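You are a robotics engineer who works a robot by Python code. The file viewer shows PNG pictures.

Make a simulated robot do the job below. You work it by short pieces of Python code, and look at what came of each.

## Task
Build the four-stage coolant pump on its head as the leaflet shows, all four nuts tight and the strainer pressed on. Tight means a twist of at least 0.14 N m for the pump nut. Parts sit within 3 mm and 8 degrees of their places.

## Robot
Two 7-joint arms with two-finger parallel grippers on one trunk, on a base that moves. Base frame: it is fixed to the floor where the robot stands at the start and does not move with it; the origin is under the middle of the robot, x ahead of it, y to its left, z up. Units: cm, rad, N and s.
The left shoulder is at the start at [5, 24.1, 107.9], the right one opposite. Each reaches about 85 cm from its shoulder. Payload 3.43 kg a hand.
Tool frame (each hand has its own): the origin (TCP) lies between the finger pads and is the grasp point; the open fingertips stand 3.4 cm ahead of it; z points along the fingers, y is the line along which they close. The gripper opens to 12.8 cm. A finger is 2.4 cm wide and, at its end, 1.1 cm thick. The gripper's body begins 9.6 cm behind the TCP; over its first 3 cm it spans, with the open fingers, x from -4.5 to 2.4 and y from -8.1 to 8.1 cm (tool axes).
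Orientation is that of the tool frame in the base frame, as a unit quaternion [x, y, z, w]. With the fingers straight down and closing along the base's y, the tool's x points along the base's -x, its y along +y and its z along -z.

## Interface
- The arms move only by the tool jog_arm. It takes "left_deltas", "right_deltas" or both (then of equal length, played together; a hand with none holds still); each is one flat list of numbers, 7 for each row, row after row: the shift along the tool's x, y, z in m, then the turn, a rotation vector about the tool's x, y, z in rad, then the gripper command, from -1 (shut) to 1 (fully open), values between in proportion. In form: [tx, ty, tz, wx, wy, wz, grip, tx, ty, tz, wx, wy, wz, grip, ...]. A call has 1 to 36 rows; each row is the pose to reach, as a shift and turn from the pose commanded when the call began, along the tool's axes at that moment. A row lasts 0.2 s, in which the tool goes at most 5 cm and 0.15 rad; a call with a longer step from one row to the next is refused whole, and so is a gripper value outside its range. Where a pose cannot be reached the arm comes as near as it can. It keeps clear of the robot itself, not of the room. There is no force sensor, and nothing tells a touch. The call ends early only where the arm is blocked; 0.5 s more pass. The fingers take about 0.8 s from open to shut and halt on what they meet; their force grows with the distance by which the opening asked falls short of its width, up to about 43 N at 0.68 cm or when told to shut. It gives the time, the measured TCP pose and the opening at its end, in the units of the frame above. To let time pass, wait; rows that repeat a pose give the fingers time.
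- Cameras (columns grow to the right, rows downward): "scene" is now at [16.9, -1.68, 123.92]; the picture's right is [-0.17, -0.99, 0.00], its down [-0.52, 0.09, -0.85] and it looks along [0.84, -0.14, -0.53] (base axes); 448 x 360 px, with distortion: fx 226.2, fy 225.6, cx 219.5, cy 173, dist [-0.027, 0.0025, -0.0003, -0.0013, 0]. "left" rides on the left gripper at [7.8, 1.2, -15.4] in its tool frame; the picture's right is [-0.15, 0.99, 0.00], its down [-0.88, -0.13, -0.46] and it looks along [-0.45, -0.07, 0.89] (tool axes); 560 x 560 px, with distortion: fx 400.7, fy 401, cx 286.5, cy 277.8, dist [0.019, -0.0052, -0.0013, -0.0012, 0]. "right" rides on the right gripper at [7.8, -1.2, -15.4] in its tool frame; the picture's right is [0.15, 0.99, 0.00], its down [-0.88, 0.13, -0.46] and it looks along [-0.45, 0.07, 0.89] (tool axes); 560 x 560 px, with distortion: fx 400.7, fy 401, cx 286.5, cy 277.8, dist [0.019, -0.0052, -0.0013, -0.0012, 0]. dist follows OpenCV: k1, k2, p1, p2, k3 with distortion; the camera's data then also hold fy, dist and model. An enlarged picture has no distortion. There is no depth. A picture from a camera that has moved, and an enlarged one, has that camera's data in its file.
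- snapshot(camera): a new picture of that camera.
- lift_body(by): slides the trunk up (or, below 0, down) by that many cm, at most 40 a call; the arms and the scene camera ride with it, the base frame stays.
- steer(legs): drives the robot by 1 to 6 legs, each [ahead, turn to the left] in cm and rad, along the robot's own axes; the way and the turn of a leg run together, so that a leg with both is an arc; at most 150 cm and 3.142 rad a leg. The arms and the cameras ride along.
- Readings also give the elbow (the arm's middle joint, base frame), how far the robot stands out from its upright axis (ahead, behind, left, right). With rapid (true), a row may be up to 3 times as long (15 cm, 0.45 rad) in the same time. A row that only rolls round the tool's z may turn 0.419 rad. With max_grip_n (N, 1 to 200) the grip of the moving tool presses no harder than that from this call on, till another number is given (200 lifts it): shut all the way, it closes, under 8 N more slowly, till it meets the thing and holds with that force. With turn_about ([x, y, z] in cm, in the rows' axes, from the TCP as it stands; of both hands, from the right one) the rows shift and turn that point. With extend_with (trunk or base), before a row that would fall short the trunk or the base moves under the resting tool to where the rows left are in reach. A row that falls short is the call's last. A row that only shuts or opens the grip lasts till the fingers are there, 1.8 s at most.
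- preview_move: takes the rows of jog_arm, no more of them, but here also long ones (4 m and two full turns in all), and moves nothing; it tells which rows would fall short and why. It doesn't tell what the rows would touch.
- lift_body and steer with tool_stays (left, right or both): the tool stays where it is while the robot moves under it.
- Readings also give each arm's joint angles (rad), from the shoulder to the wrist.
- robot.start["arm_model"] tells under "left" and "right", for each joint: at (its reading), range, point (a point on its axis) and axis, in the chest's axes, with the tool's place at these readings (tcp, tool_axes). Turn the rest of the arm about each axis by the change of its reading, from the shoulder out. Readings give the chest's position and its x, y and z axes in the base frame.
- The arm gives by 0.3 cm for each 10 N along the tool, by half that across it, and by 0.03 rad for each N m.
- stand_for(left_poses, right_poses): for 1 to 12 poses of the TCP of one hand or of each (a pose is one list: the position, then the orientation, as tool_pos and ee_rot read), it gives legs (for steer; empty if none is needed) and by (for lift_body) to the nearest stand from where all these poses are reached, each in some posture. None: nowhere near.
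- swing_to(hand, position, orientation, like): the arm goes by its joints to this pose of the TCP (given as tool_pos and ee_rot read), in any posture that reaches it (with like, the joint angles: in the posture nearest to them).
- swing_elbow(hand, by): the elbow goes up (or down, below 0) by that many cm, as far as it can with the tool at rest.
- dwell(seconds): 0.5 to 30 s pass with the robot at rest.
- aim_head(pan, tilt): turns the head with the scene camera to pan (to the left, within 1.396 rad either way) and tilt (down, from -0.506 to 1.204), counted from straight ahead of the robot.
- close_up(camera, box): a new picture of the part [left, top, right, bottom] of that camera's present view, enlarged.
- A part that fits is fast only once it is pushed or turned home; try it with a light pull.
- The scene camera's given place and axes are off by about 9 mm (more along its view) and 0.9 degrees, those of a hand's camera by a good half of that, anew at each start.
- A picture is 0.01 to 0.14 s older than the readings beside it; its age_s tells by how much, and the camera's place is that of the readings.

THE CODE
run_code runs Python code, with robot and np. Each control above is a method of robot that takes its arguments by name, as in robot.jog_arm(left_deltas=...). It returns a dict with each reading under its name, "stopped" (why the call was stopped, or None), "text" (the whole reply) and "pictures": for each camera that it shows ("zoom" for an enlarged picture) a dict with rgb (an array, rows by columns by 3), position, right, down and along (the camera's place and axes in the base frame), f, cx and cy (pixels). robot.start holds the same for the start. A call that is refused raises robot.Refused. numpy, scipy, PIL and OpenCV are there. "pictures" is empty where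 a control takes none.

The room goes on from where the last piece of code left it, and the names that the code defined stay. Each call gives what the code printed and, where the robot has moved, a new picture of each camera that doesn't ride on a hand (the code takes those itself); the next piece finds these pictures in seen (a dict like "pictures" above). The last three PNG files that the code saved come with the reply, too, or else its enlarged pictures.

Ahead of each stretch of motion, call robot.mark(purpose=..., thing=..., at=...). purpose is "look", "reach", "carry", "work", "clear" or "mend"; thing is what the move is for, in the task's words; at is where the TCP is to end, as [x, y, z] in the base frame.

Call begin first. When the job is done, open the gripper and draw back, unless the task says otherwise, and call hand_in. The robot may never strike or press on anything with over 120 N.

Request:
begin()

```text
The code runs in /workdir/runs/start0.
t: 0.0
left_tool_pos: [39.6, 19.19, 120.37]
left_ee_rot: [0.0, 1.0, 0.0, 0.001]
left_opening: 12.81
left_joint angles: [2.519, 0.546, -1.803, 1.344, -0.826, 2.011, -2.271]
left_elbow: [21.02, 38.62, 129.74]
right_tool_pos: [28.88, -9.61, 113.7]
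right_ee_rot: [0.0, 1.0, 0.0, 0.0]
right_opening: 12.8
right_joint angles: [2.114, 0.463, -1.152, 1.824, -0.864, 2.011, -1.508]
right_elbow: [29.06, -36.4, 123.26]
trunk travel left (down, up): [-25.0, 15.1]
robot x, y, heading: [-0.17, 0.03, 0.004]
stands out: [44.4, 28.0, 45.5, 42.9]
chest position: [0.04, 0.03, 107.82]
chest axes: [[1.0, 0.0, 0.0], [0.0, 1.0, 0.0], [0.0, 0.0, 1.0]]
head pan, tilt: [-0.169, 0.559]
at 0 s; pictures: scene
```

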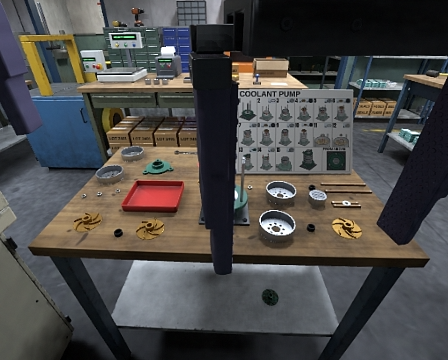

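```python
import numpy as np, cv2, os
from PIL import Image
print(os.getcwd())
print({k:(v if k not in('pictures','text','arm_model') else '...') for k,v in robot.start.items()})
print(robot.start['arm_model'])
def save(p,name):
    Image.fromarray(p['rgb']).save(name)
r=robot.snapshot(camera='left'); save(r['pictures']['left'],'l0.png')
print({k:v for k,v in r['pictures']['left'].items() if k!='rgb'})
r=robot.snapshot(camera='right'); save(r['pictures']['right'],'r0.png')
r=robot.close_up(camera='scene',box=[230,80,360,185]); print(r['text']); save(r['pictures']['zoom'],'z0.png')
print({k:v for k,v in r['pictures']['zoom'].items() if k!='rgb'}, r['pictures']['zoom']['rgb'].shape)
```

```text
/workdir/runs/start0
{'stopped': None, 'text': '...', 't': 0.0, 'left_tool_pos': [39.6, 19.19, 120.37], 'left_ee_rot': [0.0, 1.0, 0.0, 0.001], 'left_opening': 12.81, 'left_joint angles': [2.519, 0.546, -1.803, 1.344, -0.826, 2.011, -2.271], 'left_elbow': [21.02, 38.62, 129.74], 'right_tool_pos': [28.88, -9.61, 113.7], 'right_ee_rot': [0.0, 1.0, 0.0, 0.0], 'right_opening': 12.8, 'right_joint angles': [2.114, 0.463, -1.152, 1.824, -0.864, 2.011, -1.508], 'right_elbow': [29.06, -36.4, 123.26], 'trunk travel left (down, up)': [-25.0, 15.1], 'robot x, y, heading': [-0.17, 0.03, 0.004], 'stands out': [44.4, 28.0, 45.5, 42.9], 'chest position': [0.04, 0.03, 107.82], 'chest axes': [[1.0, 0.0, 0.0], [0.0, 1.0, 0.0], [0.0, 0.0, 1.0]], 'head pan, tilt': [-0.169, 0.559], 'pictures': '...', 'arm_model': '...'}
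{'left': {'at': [2.51851, 0.54611, -1.80327, 1.34321, -0.82589, 2.00992, -2.2698], 'range': [[-1.15192, 2.96706], [-0.40143, 2.56563], [-2.56563, 2.56563], [0.03491, 2.51327], [-2.86234, 2.86234], [-2.00713, 2.00713], [-3.00197, 3.00197]], 'point': [[5.0, 17.68, 0.0], [5.0, 24.12, 0.0], [9.64, 28.95, 6.45], [21.42, 38.55, 22.06], [27.76, 33.29, 27.38], [39.64, 19.15, 36.06], [39.64, 19.15, 30.56]], 'axis': [[0.0, -1.0, 0.0], [-0.8121, 0.0, 0.5836], [-0.4987, -0.5194, -0.6939], [0.7204, 0.1969, -0.665], [-0.5821, 0.6929, -0.4255], [0.7655, 0.6434, 0.0004], [-0.0005, 0.0, 1.0]], 'slides': [False, False, False, False, False, False, False], 'tcp': [39.65, 19.15, 12.46], 'tool_axes': [[-1.0, 0.0001, -0.0005], [0.0001, 1.0, 0.0], [0.0005, 0.0, -1.0]]}, 'right': {'at': [2.11342, 0.46304, -1.15227, 1.82369, -0.86464, 2.00992, -1.50831], 'range': [[-1.15192, 2.96706], [-0.40143, 2.56563], [-2.56563, 2.56563], [0.03491, 2.51327], [-2.86234, 2.86234], [-2.00713, 2.00713], [-3.00197, 3.00197]], 'point': [[5.0, -17.67, 0.0], [5.0, -24.11, 0.0], [12.13, -28.27, 4.3], [29.03, -36.33, 15.44], [30.04, -28.11, 20.7], [28.88, -9.69, 29.38], [28.88, -9.68, 23.88]], 'axis': [[0.0, -1.0, 0.0], [0.5164, 0.0, -0.8563], [0.7662, -0.4467, 0.462], [-0.6273, -0.3637, 0.6886], [-0.0566, 0.9032, 0.4254], [-0.998, -0.0626, 0.0], [-0.0001, 0.0003, -1.0]], 'slides': [False, False, False, False, False, False, False], 'tcp': [28.88, -9.68, 5.78], 'tool_axes': [[-1.0, -0.0002, 0.0001], [-0.0002, 1.0, 0.0003], [-0.0001, 0.0003, -1.0]]}}
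{'position': array([ 31.88,  20.34, 135.71]), 'right': array([1.455e-01, 9.893e-01, 8.000e-04]), 'down': array([ 0.8799, -0.1298,  0.4571]), 'along': array([ 0.4523, -0.0658, -0.8895]), 'f': 400.7, 'cx': 286.5, 'cy': 277.8, 'fy': 401.0, 'dist': array([ 0.019 , -0.0052, -0.0013, -0.0012,  0.    ]), 'model': 'radial', 'age_s': 0.031}
3.35 times; it has an f, cx and cy of its own
{'position': array([ 16.9 ,  -1.68, 123.92]), 'right': array([-0.168 , -0.9858,  0.    ]), 'down': array([-0.5222,  0.089 , -0.8481]), 'along': array([ 0.8361, -0.1425, -0.5298]), 'f': 758.3, 'cx': -33.5, 'cy': 317.3, 'age_s': 0.026} (358, 448, 3)
at 0 s; pictures: l0.png, r0.png, z0.png
```

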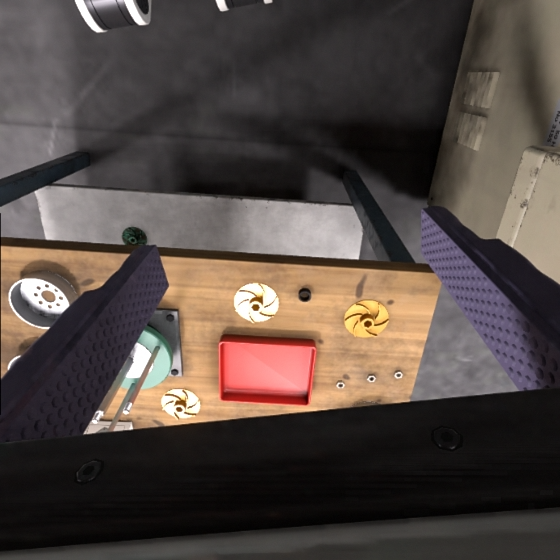

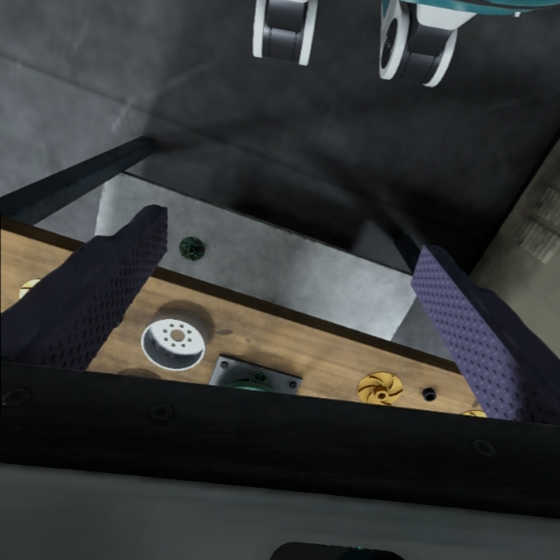

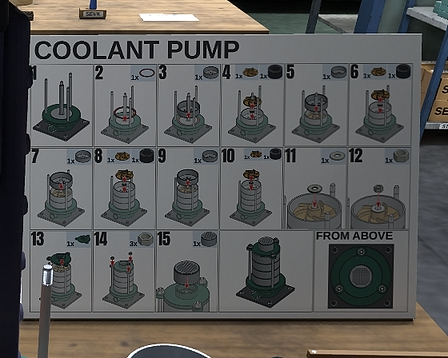

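```python
def zoom(cam,box,name=None,scale=2):
    r=robot.close_up(camera=cam,box=box); p=r['pictures']['zoom']
    if name:
        im=Image.fromarray(p['rgb']); im=im.resize((im.width*scale,im.height*scale),Image.LANCZOS); im.save(name)
    return p
zoom('scene',[236,95,297,149],'z1.png')
zoom('scene',[290,95,355,149],'z2.png')
zoom('scene',[236,122,300,176],'z3.png')
```

```text
at 0 s; pictures: z1.png, z2.png, z3.png
```

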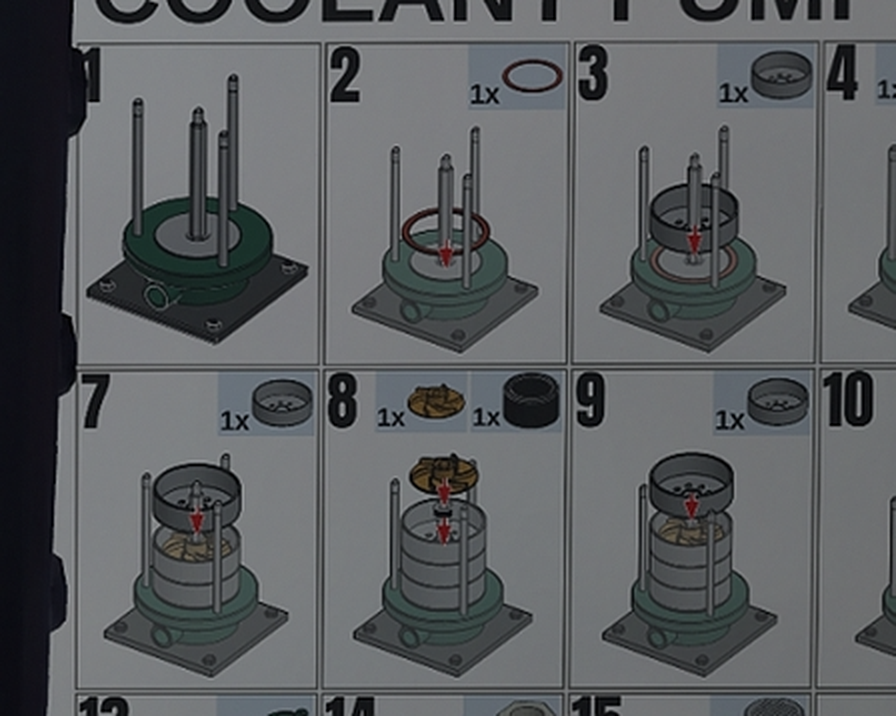

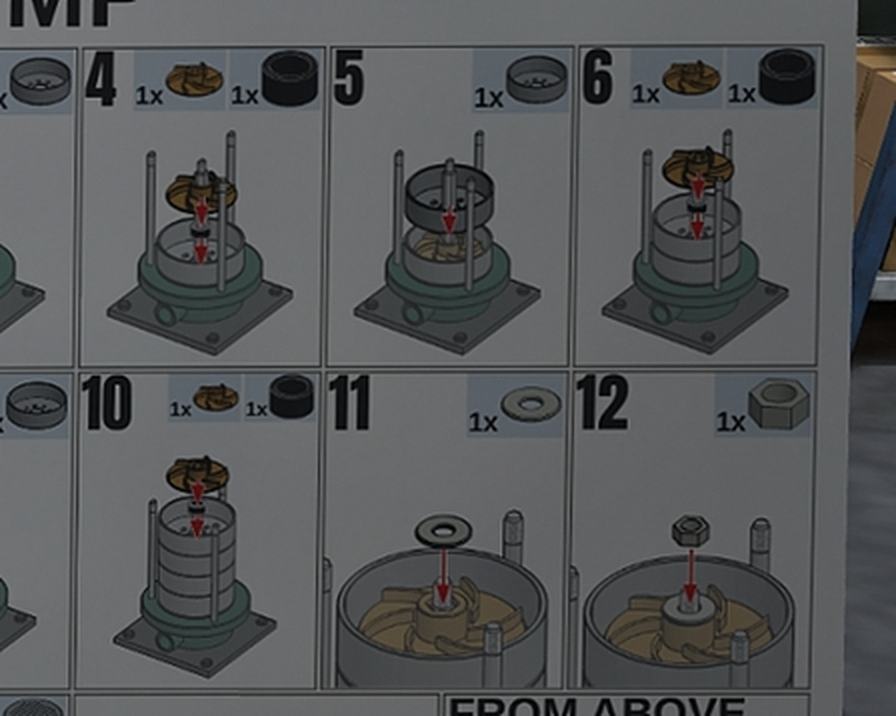

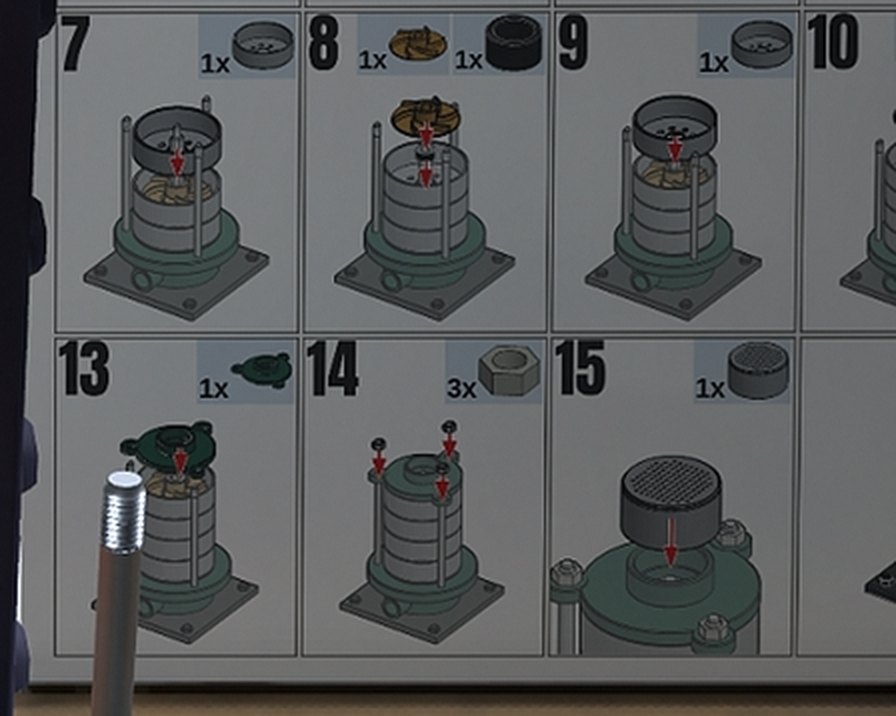

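```python
zoom('scene',[292,138,357,180],'z1.png')
zoom('scene',[230,165,380,260],'z2.png')
zoom('scene',[50,135,210,260],'z3.png')
```

```text
at 0 s; pictures: z1.png, z2.png, z3.png
```

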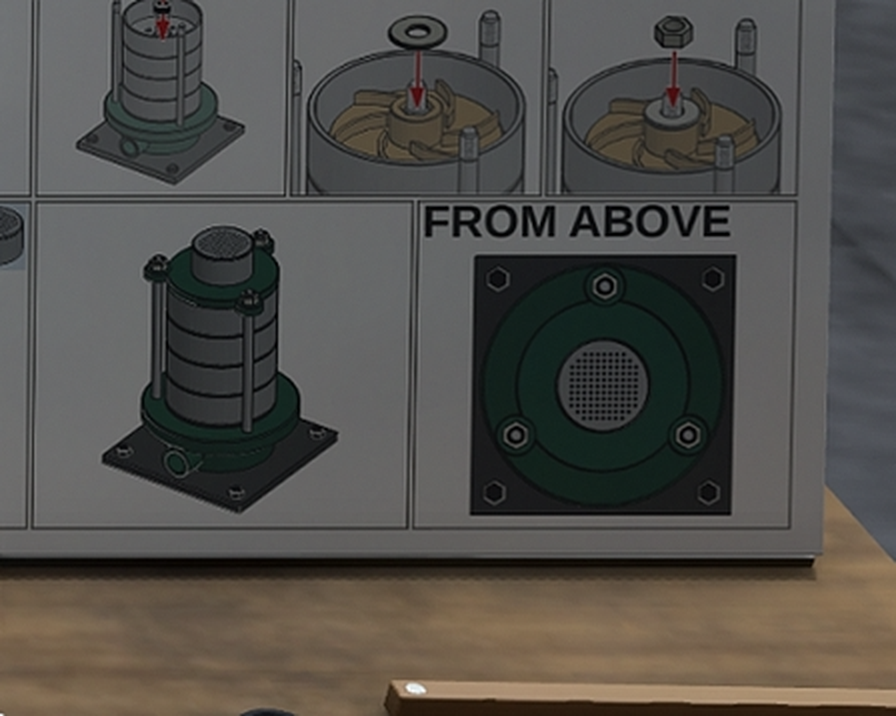

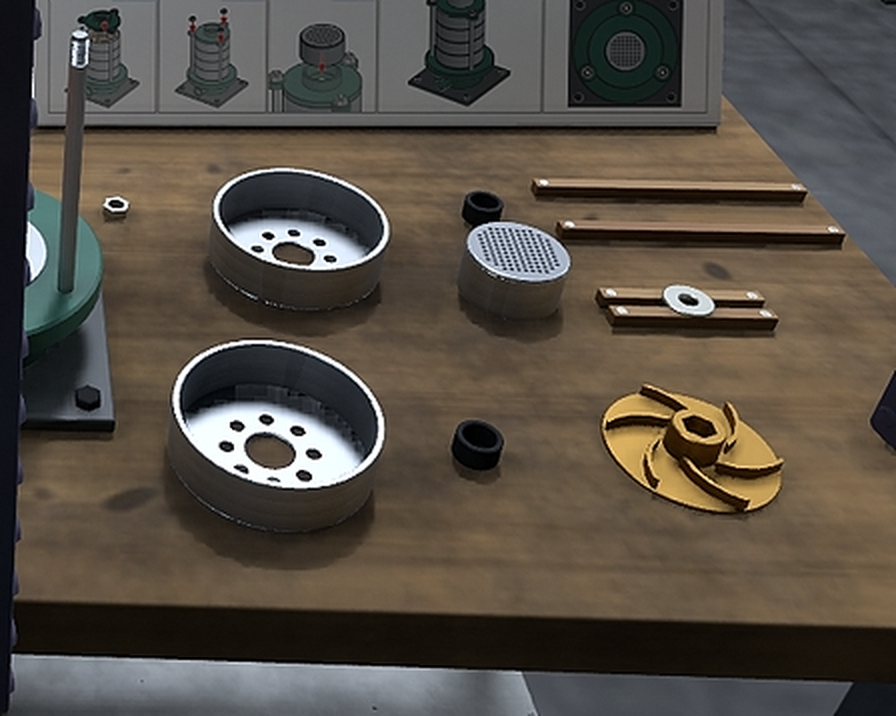

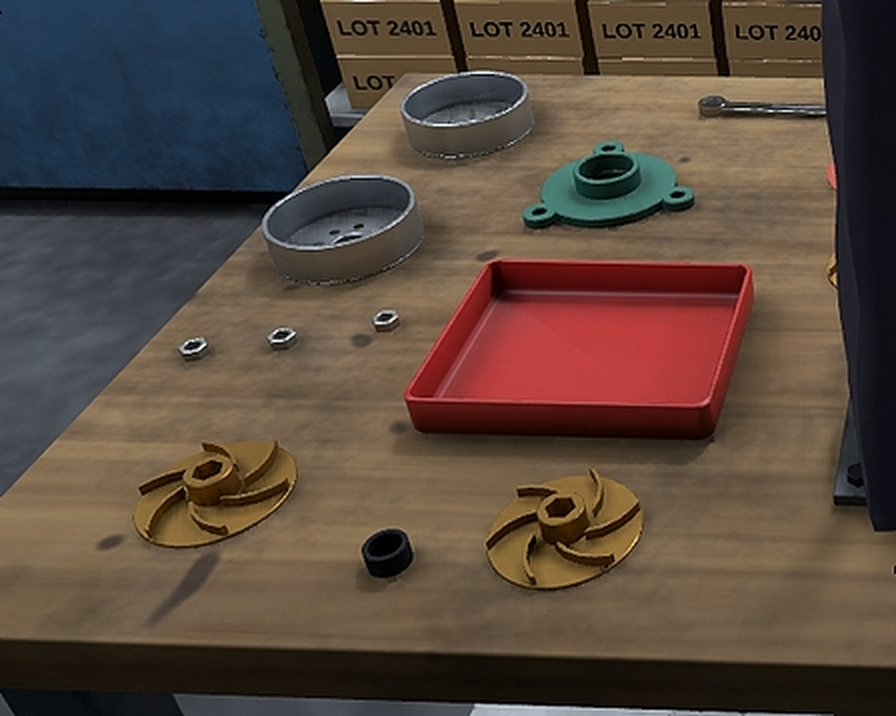

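```python
zoom('left',[70,290,230,450],'z1.png')
zoom('left',[210,260,420,430],'z2.png')
zoom('right',[120,300,320,410],'z3.png')
```

```text
at 0 s; pictures: z1.png, z2.png, z3.png
```

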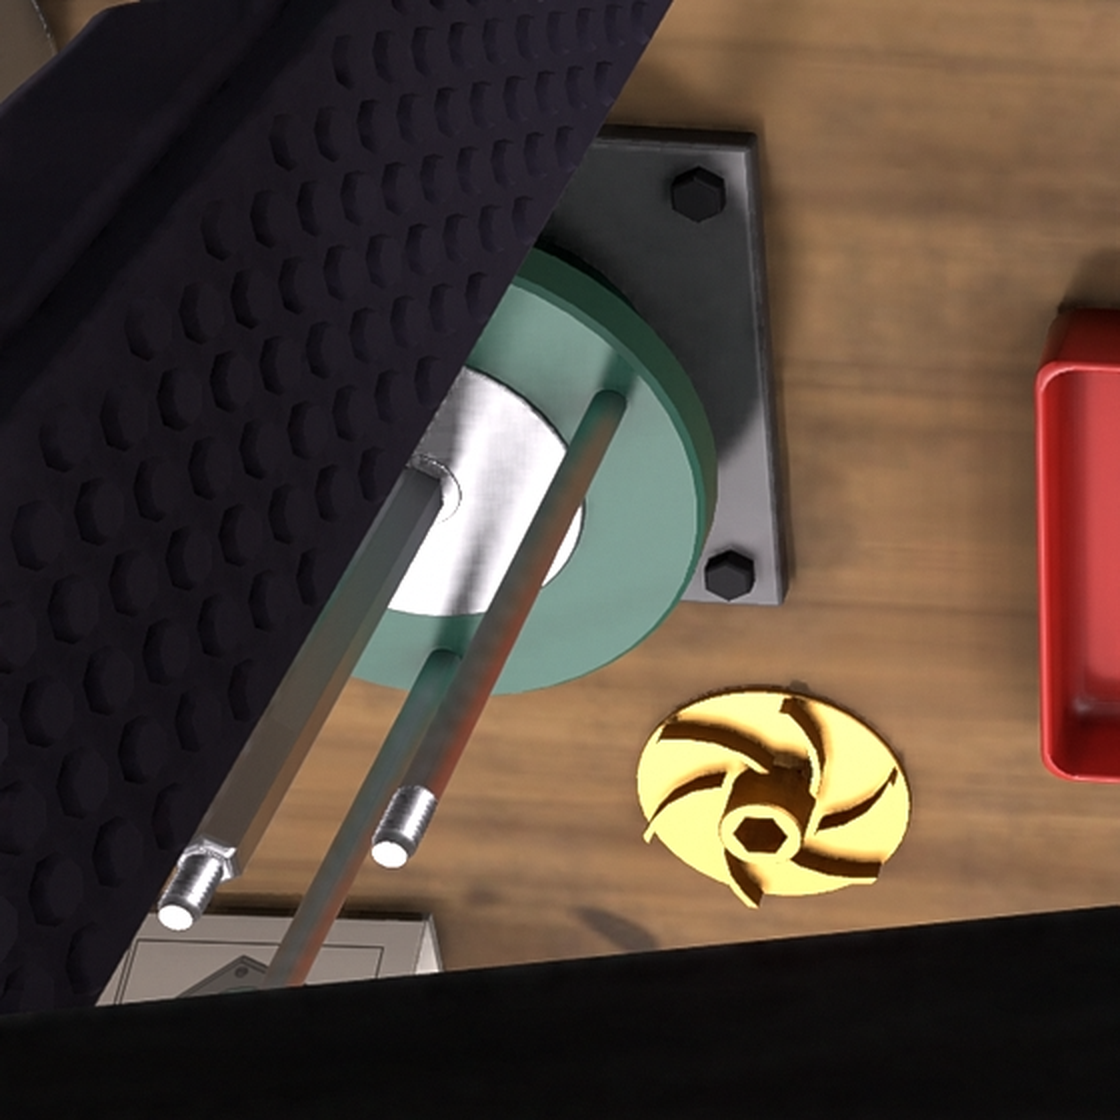

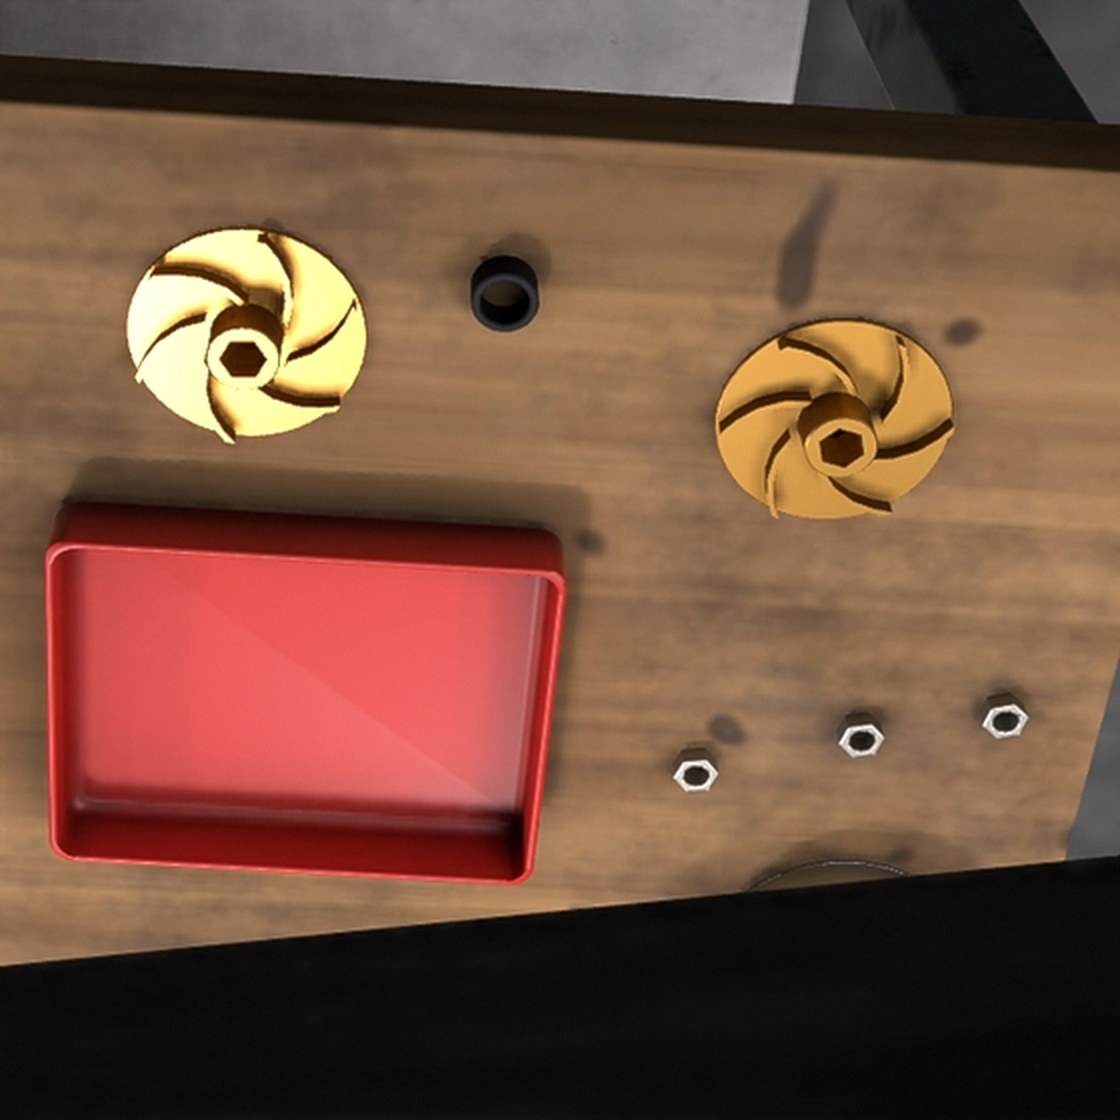

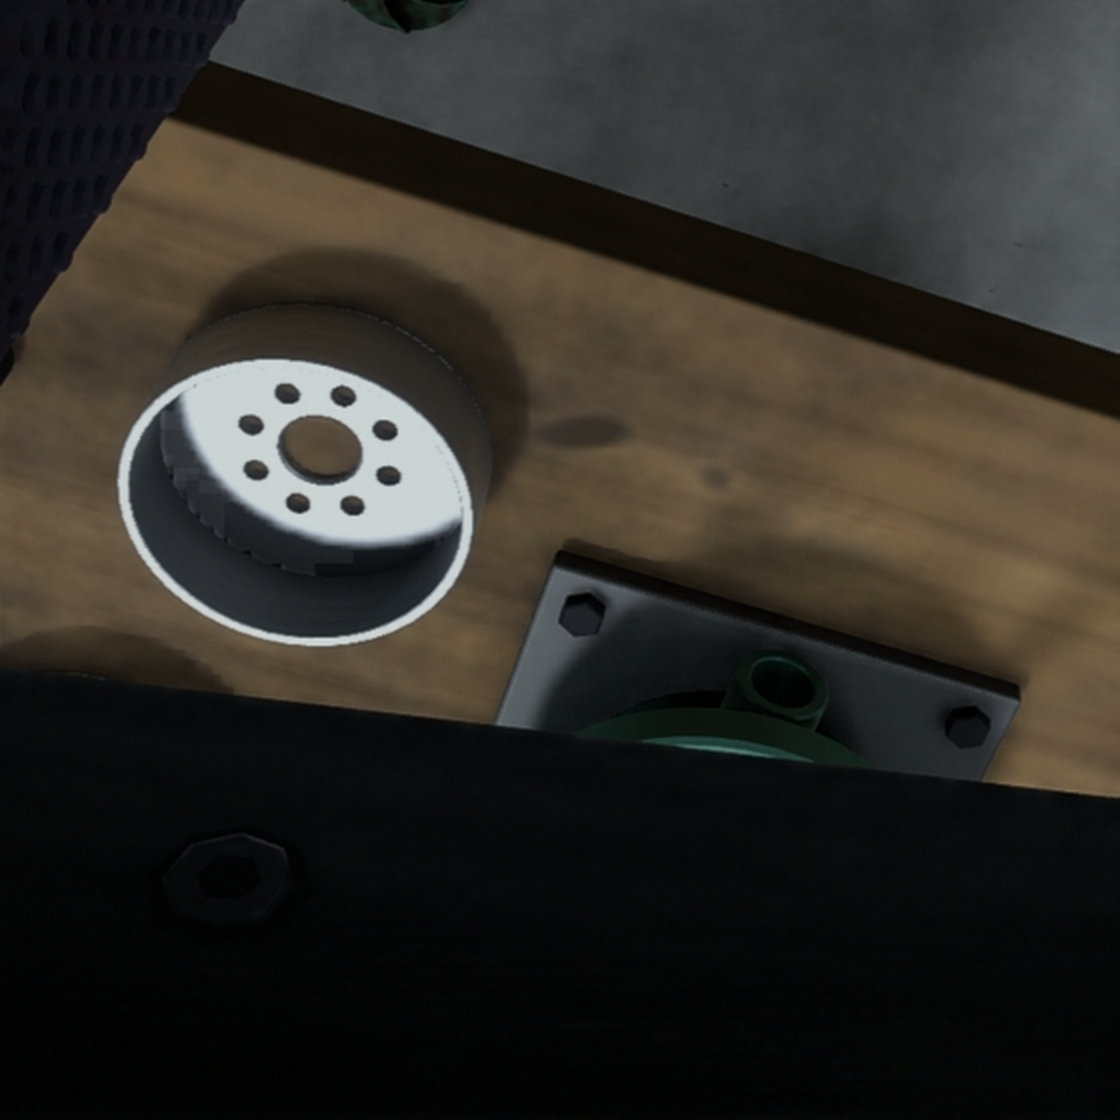

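```python
from scipy.spatial.transform import Rotation as Rot
from scipy.optimize import least_squares
np.set_printoptions(precision=3,suppress=True,linewidth=160)
def camR(p):
    R=np.array([p['right'],p['down'],p['along']],float).T
    U,_,Vt=np.linalg.svd(R); return U@Vt
def ray(p,u,v):
    fy=p.get('fy',p['f'])
    if p.get('dist') is not None:
        K=np.array([[p['f'],0,p['cx']],[0,fy,p['cy']],[0,0,1]])
        q=cv2.undistortPoints(np.array([[[u,v]]],float),K,np.array(p['dist'],float))[0,0]
    else: q=[(u-p['cx'])/p['f'],(v-p['cy'])/fy]
    d=camR(p)@np.array([q[0],q[1],1.]); return np.array(p['position'],float),d/np.linalg.norm(d)
def onz(p,u,v,z):
    o,d=ray(p,u,v); return o+d*(z-o[2])/d[2]
def tri(rays):
    A=np.zeros((3,3));b=np.zeros(3)
    for o,d in rays:
        M=np.eye(3)-np.outer(d,d);A+=M;b+=M@o
    x=np.linalg.solve(A,b); return x,[round(float(np.linalg.norm(np.cross(x-o,d))),2) for o,d in rays]
sL=zoom('scene',[50,135,210,260]); sR=zoom('scene',[230,165,380,260]); lA=zoom('left',[70,290,230,450]); lB=zoom('left',[210,260,420,430]); rA=zoom('right',[120,300,320,410])
def h(p,u,v): return ray(p,(u+.5)/2-.5,(v+.5)/2-.5)
print('nut1',tri([h(sL,193,346),h(lB,1005,720)]))
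print('nut2',tri([h(sL,282,335),h(lB,861,740)]))
print('nut3',tri([h(sL,385,317),h(lB,696,775)]))
print('imp1',tri([h(sL,208,470),h(lB,841,448)]))
print('imp2',tri([h(sL,560,507),h(lB,242,358),h(rA,1450,700)][:2]))
print('slv',tri([h(sL,387,545),h(lB,505,298)]))
print('cham',tri([h(sR,270,450),h(rA,320,449)]))
print('bolt',tri([h(sR,88,394),h(rA,583,614)]))
print('bolt2',tri([h(lA,698,195),h(rA,968,728)]))
S0=robot.start['pictures']['scene']
for n,(u,v) in dict(fl=(30,247),fr=(426,259),bl=(122,148),br=(352,174)).items(): print(n,onz(S0,u,v,78))
```

```text
nut1 (array([85.38 , 34.043, 76.498]), [0.19, 0.19])
nut2 (array([85.556, 28.913, 76.531]), [0.15, 0.15])
nut3 (array([86.282, 22.92 , 76.619]), [0.11, 0.11])
imp1 (array([72.15 , 28.758, 77.623]), [0.21, 0.21])
imp2 (array([66.044, 10.099, 77.662]), [0.09, 0.09])
slv (array([65.472, 18.585, 77.008]), [0.09, 0.09])
cham (array([ 52.566, -20.623,  85.441]), [0.93, 0.93])
bolt (array([ 56.132, -14.134,  86.034]), [0.83, 0.83])
bolt2 (array([64.055, -3.283, 80.871]), [0.17, 0.17])
fl [62.316 39.408 78.   ]
fr [ 42.081 -56.762  78.   ]
bl [118.857  27.215  78.   ]
br [ 80.07 -64.17  78.  ]
at 0 s; pictures: 016_zoom.png, 017_zoom.png, 018_zoom.png
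```

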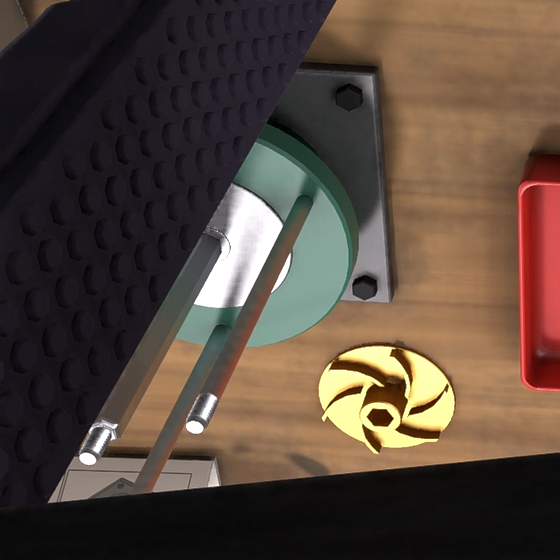

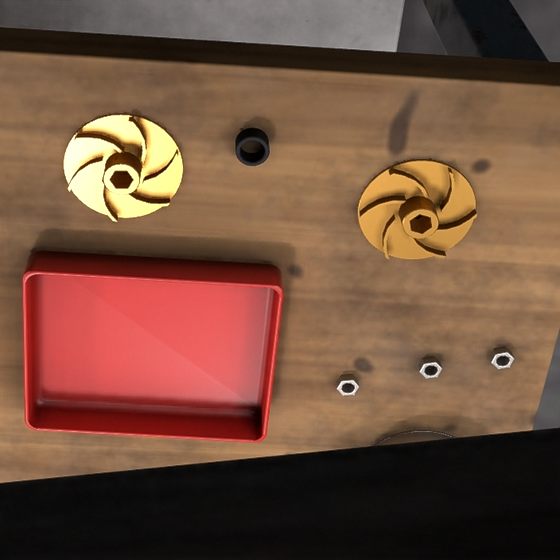

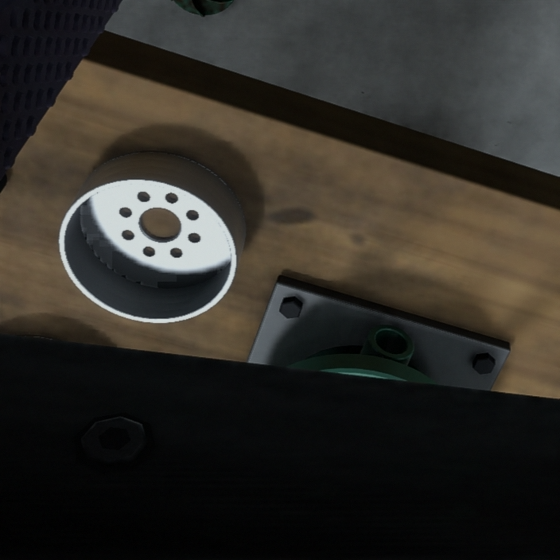

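```python
def hz(p,u,v,z): return onz(p,(u+.5)/2-.5,(v+.5)/2-.5,z)
ZT=76.0
for n,(u,v) in dict(fl=(30,247),fr=(426,259),bl=(122,148),br=(352,174)).items(): print(n,onz(S0,u,v,ZT))
P0={}
for n,p,u,v,z in [('nut1',sL,193,346,.6),('nut2',sL,282,335,.6),('nut3',sL,385,317,.6),('impA',sL,208,470,1.6),('impB',sL,560,507,1.6),('slvA',sL,387,545,1),
 ('chA',sL,341,213,2.6),('chB',sL,466,97,2.6),('cover',sL,607,166,1.8),('wrench',sL,712,103,.5),('red',sL,832,175,.5),('impC',lA,760,833,1.6),
 ('chC',sR,277,414,2.6),('chD',sR,300,218,2.6),('slvB',sR,477,436,1),('slvC',sR,482,203,1),('strainer',sR,518,251,2.4),('washer',sR,688,299,.8),('impD',sR,695,428,1.6),('nut4',sR,116,204,.6),
 ('rail1a',sR,541,183,.6),('rail1b',sR,797,187,.6),('rail2a',sR,568,225,.6),('rail2b',sR,833,230,.6),('boltFR',sR,88,394,1.2),('boltFL',lA,698,195,1.2),('boltBL',lA,729,575,1.2),('boltFR',rA,583,614,1.2),('boltFL',rA,968,728,1.2),('chC',rA,295,502,2.6),
 ('trayFL',lB,560,578,2.5),('trayFR',lB,52,545,2.5),('trayBR',lB,55,855,2.5),('trayBL',lB,530,882,2.5)]:
    P0[n]=hz(p,u,v,ZT+z); print(n,P0[n])
```

```text
fl [64.294 41.197 76.   ]
fr [ 43.178 -59.161  76.   ]
bl [123.297  28.474  76.   ]
br [ 82.821 -66.892  76.   ]
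nut1 [85.    34.025 76.6  ]
nut2 [85.263 28.921 76.6  ]
nut3 [86.166 22.973 76.6  ]
impA [71.943 28.855 77.6  ]
impB [66.006 10.165 77.6  ]
slvA [65.391 18.63  77.   ]
chA [96.467 27.482 78.6  ]
chB [113.793  21.75   78.6  ]
cover [101.616   9.909  77.8  ]
wrench [113.6     2.139  76.5  ]
red [99.691 -6.773 76.5  ]
impC [86.868 -8.919 77.6  ]
chC [ 59.741 -25.397  78.6  ]
chD [ 74.572 -32.771  78.6  ]
slvB [ 58.207 -35.24   77.   ]
slvC [ 76.208 -45.437  77.   ]
strainer [ 69.793 -43.752  78.4  ]
washer [ 66.056 -52.199  76.8  ]
impD [ 56.401 -45.456  77.6  ]
nut4 [ 80.397 -23.564  76.6  ]
rail1a [ 78.097 -50.581  76.6  ]
rail1b [ 74.995 -66.157  76.6  ]
rail2a [ 73.736 -49.743  76.6  ]
rail2b [ 70.613 -65.079  76.6  ]
boltFR [ 63.989 -17.31   77.2  ]
boltFL [66.397 -4.974 77.2  ]
boltBL [78.127 -7.467 77.2  ]
boltFR [ 64.51  -14.428  77.2  ]
boltFL [67.112 -2.67  77.2  ]
chC [ 60.619 -22.478  78.6  ]
trayFL [75.527 19.042 78.5  ]
trayFR [71.767  2.728 78.5  ]
trayBR [85.03  -0.156 78.5  ]
trayBL [88.793 16.444 78.5  ]
at 0 s; pictures: none, as the robot has not moved
```

```python
zoom('scene',[305,170,380,220],'z1.png')
zoom('scene',[100,255,350,360],'z2.png')
zoom('scene',[165,135,240,230],'z3.png')
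```

```text
at 0 s; pictures: z1.png, z2.png, z3.png
```

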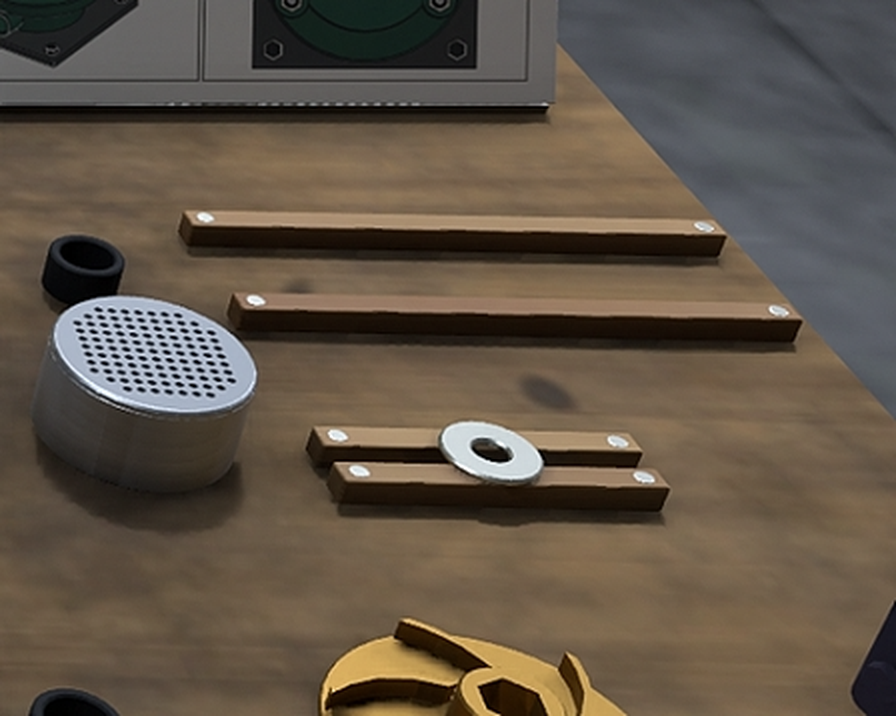

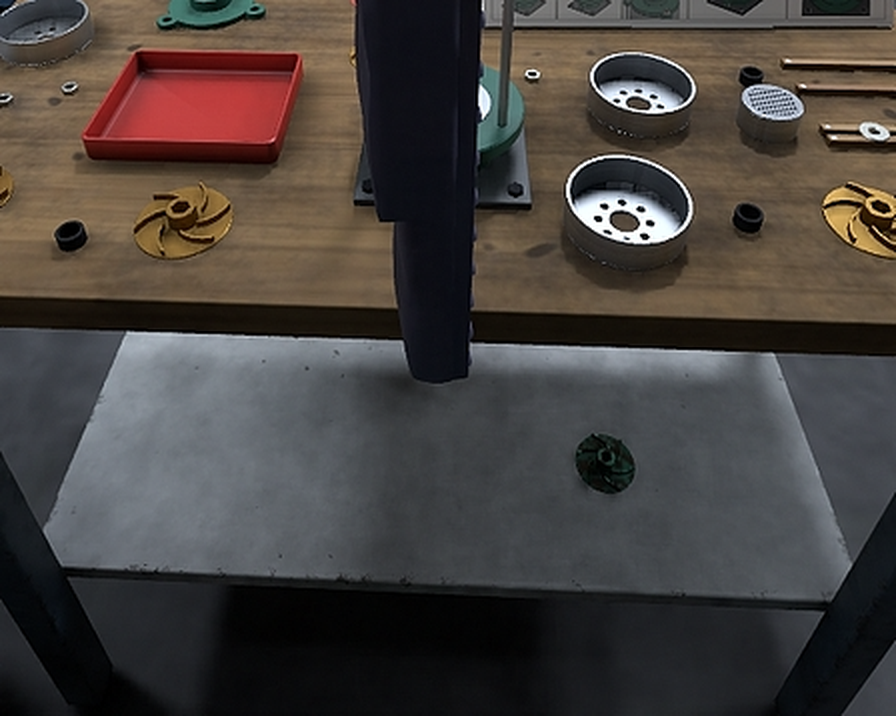

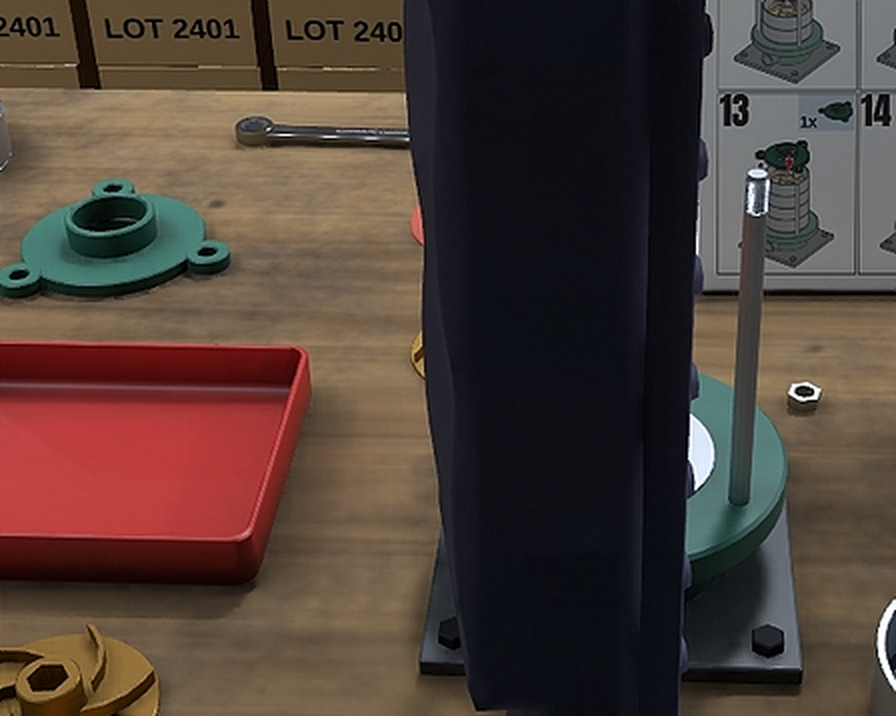

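```python
import pickle, time
from scipy.spatial.transform import Slerp
LAST=dict(robot.start)
def upd(r):
    global LAST
    if 'left_tool_pos' in r: LAST={k:v for k,v in r.items() if k!='pictures'}
    return r
def meas(hd): return np.array(LAST[hd+'_tool_pos'],float),Rot.from_quat(LAST[hd+'_ee_rot'])
def down(yaw=0.,pitch=0.):
    # fingers down; yaw about base z; pitch>0 leans the fingers forward (away from the robot)
    return Rot.from_euler('z',yaw)*Rot.from_euler('y',-pitch)*Rot.from_quat([0,1,0,0])
CMD={hd:list(meas(hd)) for hd in('left','right')}
for hd in CMD: CMD[hd][1]=down(0)
GRIP={'left':1.,'right':1.}
def g_of(w): return float(np.clip(w/12.8*2-1,-1,1))
def to_rows(hd,poses):
    p0,R0=CMD[hd]; out=[]
    for p,R,g in poses:
        out+=list(R0.inv().apply(np.array(p)-p0)/100)+list((R0.inv()*R).as_rotvec())+[float(g)]
    return [float(x) for x in out]
def path(hd,wps,v=4.0,w=0.12,n=None,start=None,blend=3.0,ease=True):
    """wps: list of (pos,Rot or None,grip or None). Smooth path with rounded corners; returns poses per row."""
    p0,R0=CMD[hd] if start is None else start[:2]; g0=GRIP[hd] if start is None else start[2]
    P=[np.array(p0,float)];RR=[R0];G=[g0]
    for q in wps:
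        P.append(np.array(q[0],float)); RR.append(q[1] if len(q)>1 and q[1] is not None else RR[-1]); G.append(q[2] if len(q)>2 and q[2] is not None else G[-1])
    d=[max(np.linalg.norm(P[i+1]-P[i])/v,(RR[i].inv()*RR[i+1]).magnitude()/w,1e-3) for i in range(len(P)-1)]
    T=np.r_[0,np.cumsum(d)]; P=np.array(P)
    sl=Slerp(T,Rot.concatenate(RR))
    def pos(t):
        x=np.array([np.interp(t,T,P[:,k]) for k in range(3)])
        for i in range(1,len(T)-1):
            b=min(blend/v,d[i-1]/2,d[i]/2)
            if b>0 and abs(t-T[i])<b:
                a=P[i]+(P[i-1]-P[i])*b/d[i-1]; c=P[i]+(P[i+1]-P[i])*b/d[i]; s=(t-T[i]+b)/(2*b)
                x=(1-s)**2*a+2*s*(1-s)*P[i]+s*s*c
        return x
    if n is None: n=max(1,int(np.ceil(T[-1]+(1.5 if ease and T[-1]>0.3 else 0))))
    if ease and n>2:
        k=np.arange(n); sp=np.minimum(np.minimum((k+1)/2.0,(n-k)/2.6),1.0)
    else: sp=np.ones(n)
    ts=np.cumsum(sp)/sp.sum()*T[-1]; ts[-1]=T[-1]; ts=np.minimum(ts,T[-1])
    return [(pos(t),sl(t),float(np.interp(t,T,G))) for t in ts]
def jog(left=None,right=None,quiet=False,**kw):
    L={'left':left,'right':right}; n=max(len(x) for x in L.values() if x)
    for hd in L:
        if L[hd]: L[hd]=list(L[hd])+[L[hd][-1]]*(n-len(L[hd]))
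    for s in range(0,n,36):
        a={hd+'_deltas':to_rows(hd,L[hd][s:s+36]) for hd in L if L[hd]}
        r=upd(robot.jog_arm(**a,**kw))
        for hd in L:
            if L[hd]:
                p,R,g=L[hd][s:s+36][-1]; CMD[hd]=[np.array(p,float),R]; GRIP[hd]=g
        if r['stopped']: print('STOPPED',r['stopped']); print(r['text']); break
    if not quiet:
        for hd in L:
            if L[hd]: rep(hd)
    return r
def rep(hd):
    p,R=meas(hd); print(hd,'t',LAST['t'],'pos',p,'err',p-CMD[hd][0],'rot err',(R*CMD[hd][1].inv()).as_rotvec(),'open',LAST[hd+'_opening'],'q',LAST[hd+'_joint angles'])
def preview(left=None,right=None):
    L={'left':left,'right':right}
    a={hd+'_deltas':to_rows(hd,L[hd]) for hd in L if L[hd]}
    r=robot.preview_move(**a); print(r['text']); return r
pp=path('right',[((34,-27,112),down(0))])
print(len(pp)); preview(right=pp)
robot.mark(purpose='look',thing='gasket',at=[34,-27,112])
r=jog(right=pp); print(r['text']); print(r['pictures'].keys())
zoom('scene',[170,135,260,230],'z1.png')
```

```text
7
every row is in reach
right t 1.9 pos [ 33.87 -26.98 112.13] err [-0.13  0.02  0.13] rot err [0.    0.    0.002] open 12.8 q [2.395, 0.976, -1.646, 1.84, -0.923, 2.009, -2.147]
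t: 1.9
left_tool_pos: [39.58, 19.2, 120.38]
left_ee_rot: [0.0, 1.0, 0.0, 0.001]
left_opening: 12.81
left_joint angles: [2.519, 0.548, -1.803, 1.347, -0.826, 2.007, -2.269]
left_elbow: [21.28, 38.62, 129.7]
right_tool_pos: [33.87, -26.98, 112.13]
right_ee_rot: [-0.001, 1.0, 0.0, 0.0]
right_opening: 12.8
right_joint angles: [2.395, 0.976, -1.646, 1.84, -0.923, 2.009, -2.147]
right_elbow: [18.11, -48.77, 121.91]
right joints allow a turn about the tool's z of: [5.411, -0.873]
trunk travel left (down, up): [-25.0, 15.1]
robot x, y, heading: [-0.17, 0.03, 0.004]
stands out: [44.4, 28.0, 45.6, 55.0]
chest position: [-0.01, 0.1, 107.96]
chest axes: [[1.0, 0.0, 0.0002], [0.0, 1.0, -0.0001], [-0.0002, 0.0001, 1.0]]
head pan, tilt: [-0.169, 0.559]
dict_keys([])
at 2 s; pictures: scene, z1.png
```

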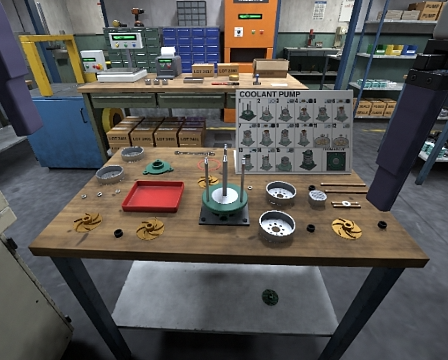

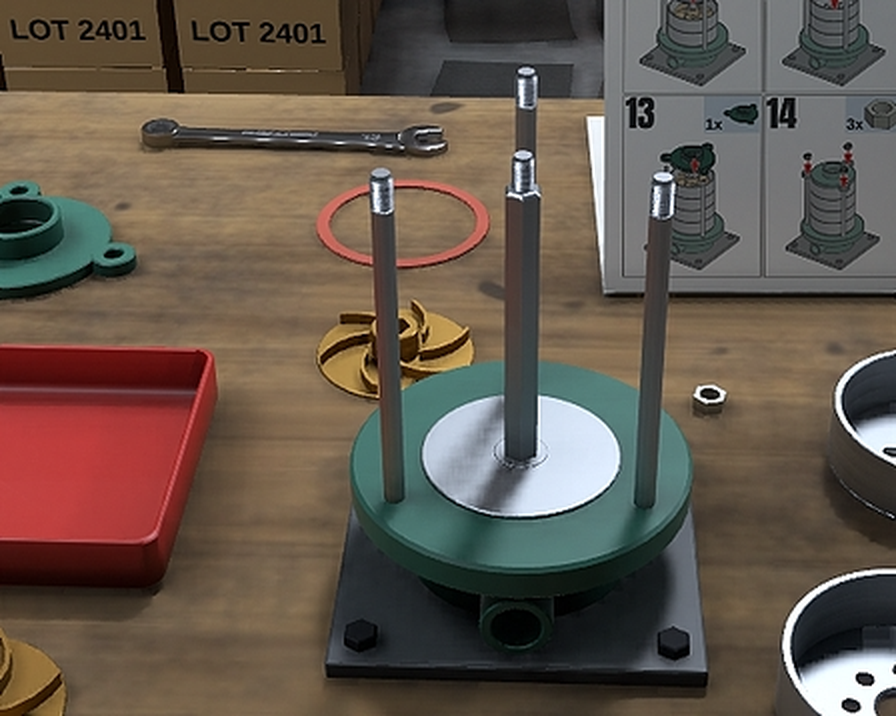

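```python
def snap(cam,name=None,scale=1):
    p=robot.snapshot(camera=cam)['pictures'][cam]
    if name:
        im=Image.fromarray(p['rgb']); 
        if scale!=1: im=im.resize((im.width*scale,im.height*scale),Image.LANCZOS)
        im.save(name)
    return p
sP=zoom('scene',[170,135,260,230])
S1=snap('scene')
L1=snap('left','z1.png',2); R1=snap('right','z2.png',2)
print('rodFL top',tri([h(sP,381,174),h(lA,390,853)]))
print('shaft top',tri([h(sP,523,155),h(lA,176,914)]))
print('rodFL bot',tri([h(sP,394,496),h(lA,609,405)]))
print('boltFL',tri([h(sP,361,631),h(lA,698,195)]))
print('impC',tri([h(sP,393,323),h(lA,760,833)]))
for n,(u,v) in dict(gl=(316,224),gr=(489,224),gt=(403,180),gb=(403,268)).items(): print(n,hz(sP,u,v,76.1))
print('slvD',onz(S1,382,224,77))
print(robot.stand_for(left_poses=[[99.5,-10.5,79.4]+list(down(-0.207).as_quat())]))
```

```text
rodFL top (array([69.084, -6.945, 95.919]), [0.08, 0.08])
shaft top (array([ 70.791, -12.271,  95.223]), [0.19, 0.19])
rodFL bot (array([69.575, -7.068, 81.173]), [0.06, 0.06])
boltFL (array([66.718, -5.244, 76.821]), [0.12, 0.12])
impC (array([86.833, -9.   , 77.883]), [0.23, 0.23])
gl [100.775  -6.432  76.1  ]
gr [ 99.13  -16.095  76.1  ]
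gt [105.143 -11.968  76.1  ]
gb [ 95.192 -10.673  76.1  ]
slvD [ 55.386 -56.403  77.   ]
{'stopped': None, 'text': 'legs: [[0.0, 0.244], [30.92, 0.0], [0.0, -1.815]]\nby: 0.0', 'legs': [[0.0, 0.244], [30.92, 0.0], [0.0, -1.815]], 'by': 0.0, 'pictures': {}}
at 2 s; pictures: scene, z1.png, z2.png
```

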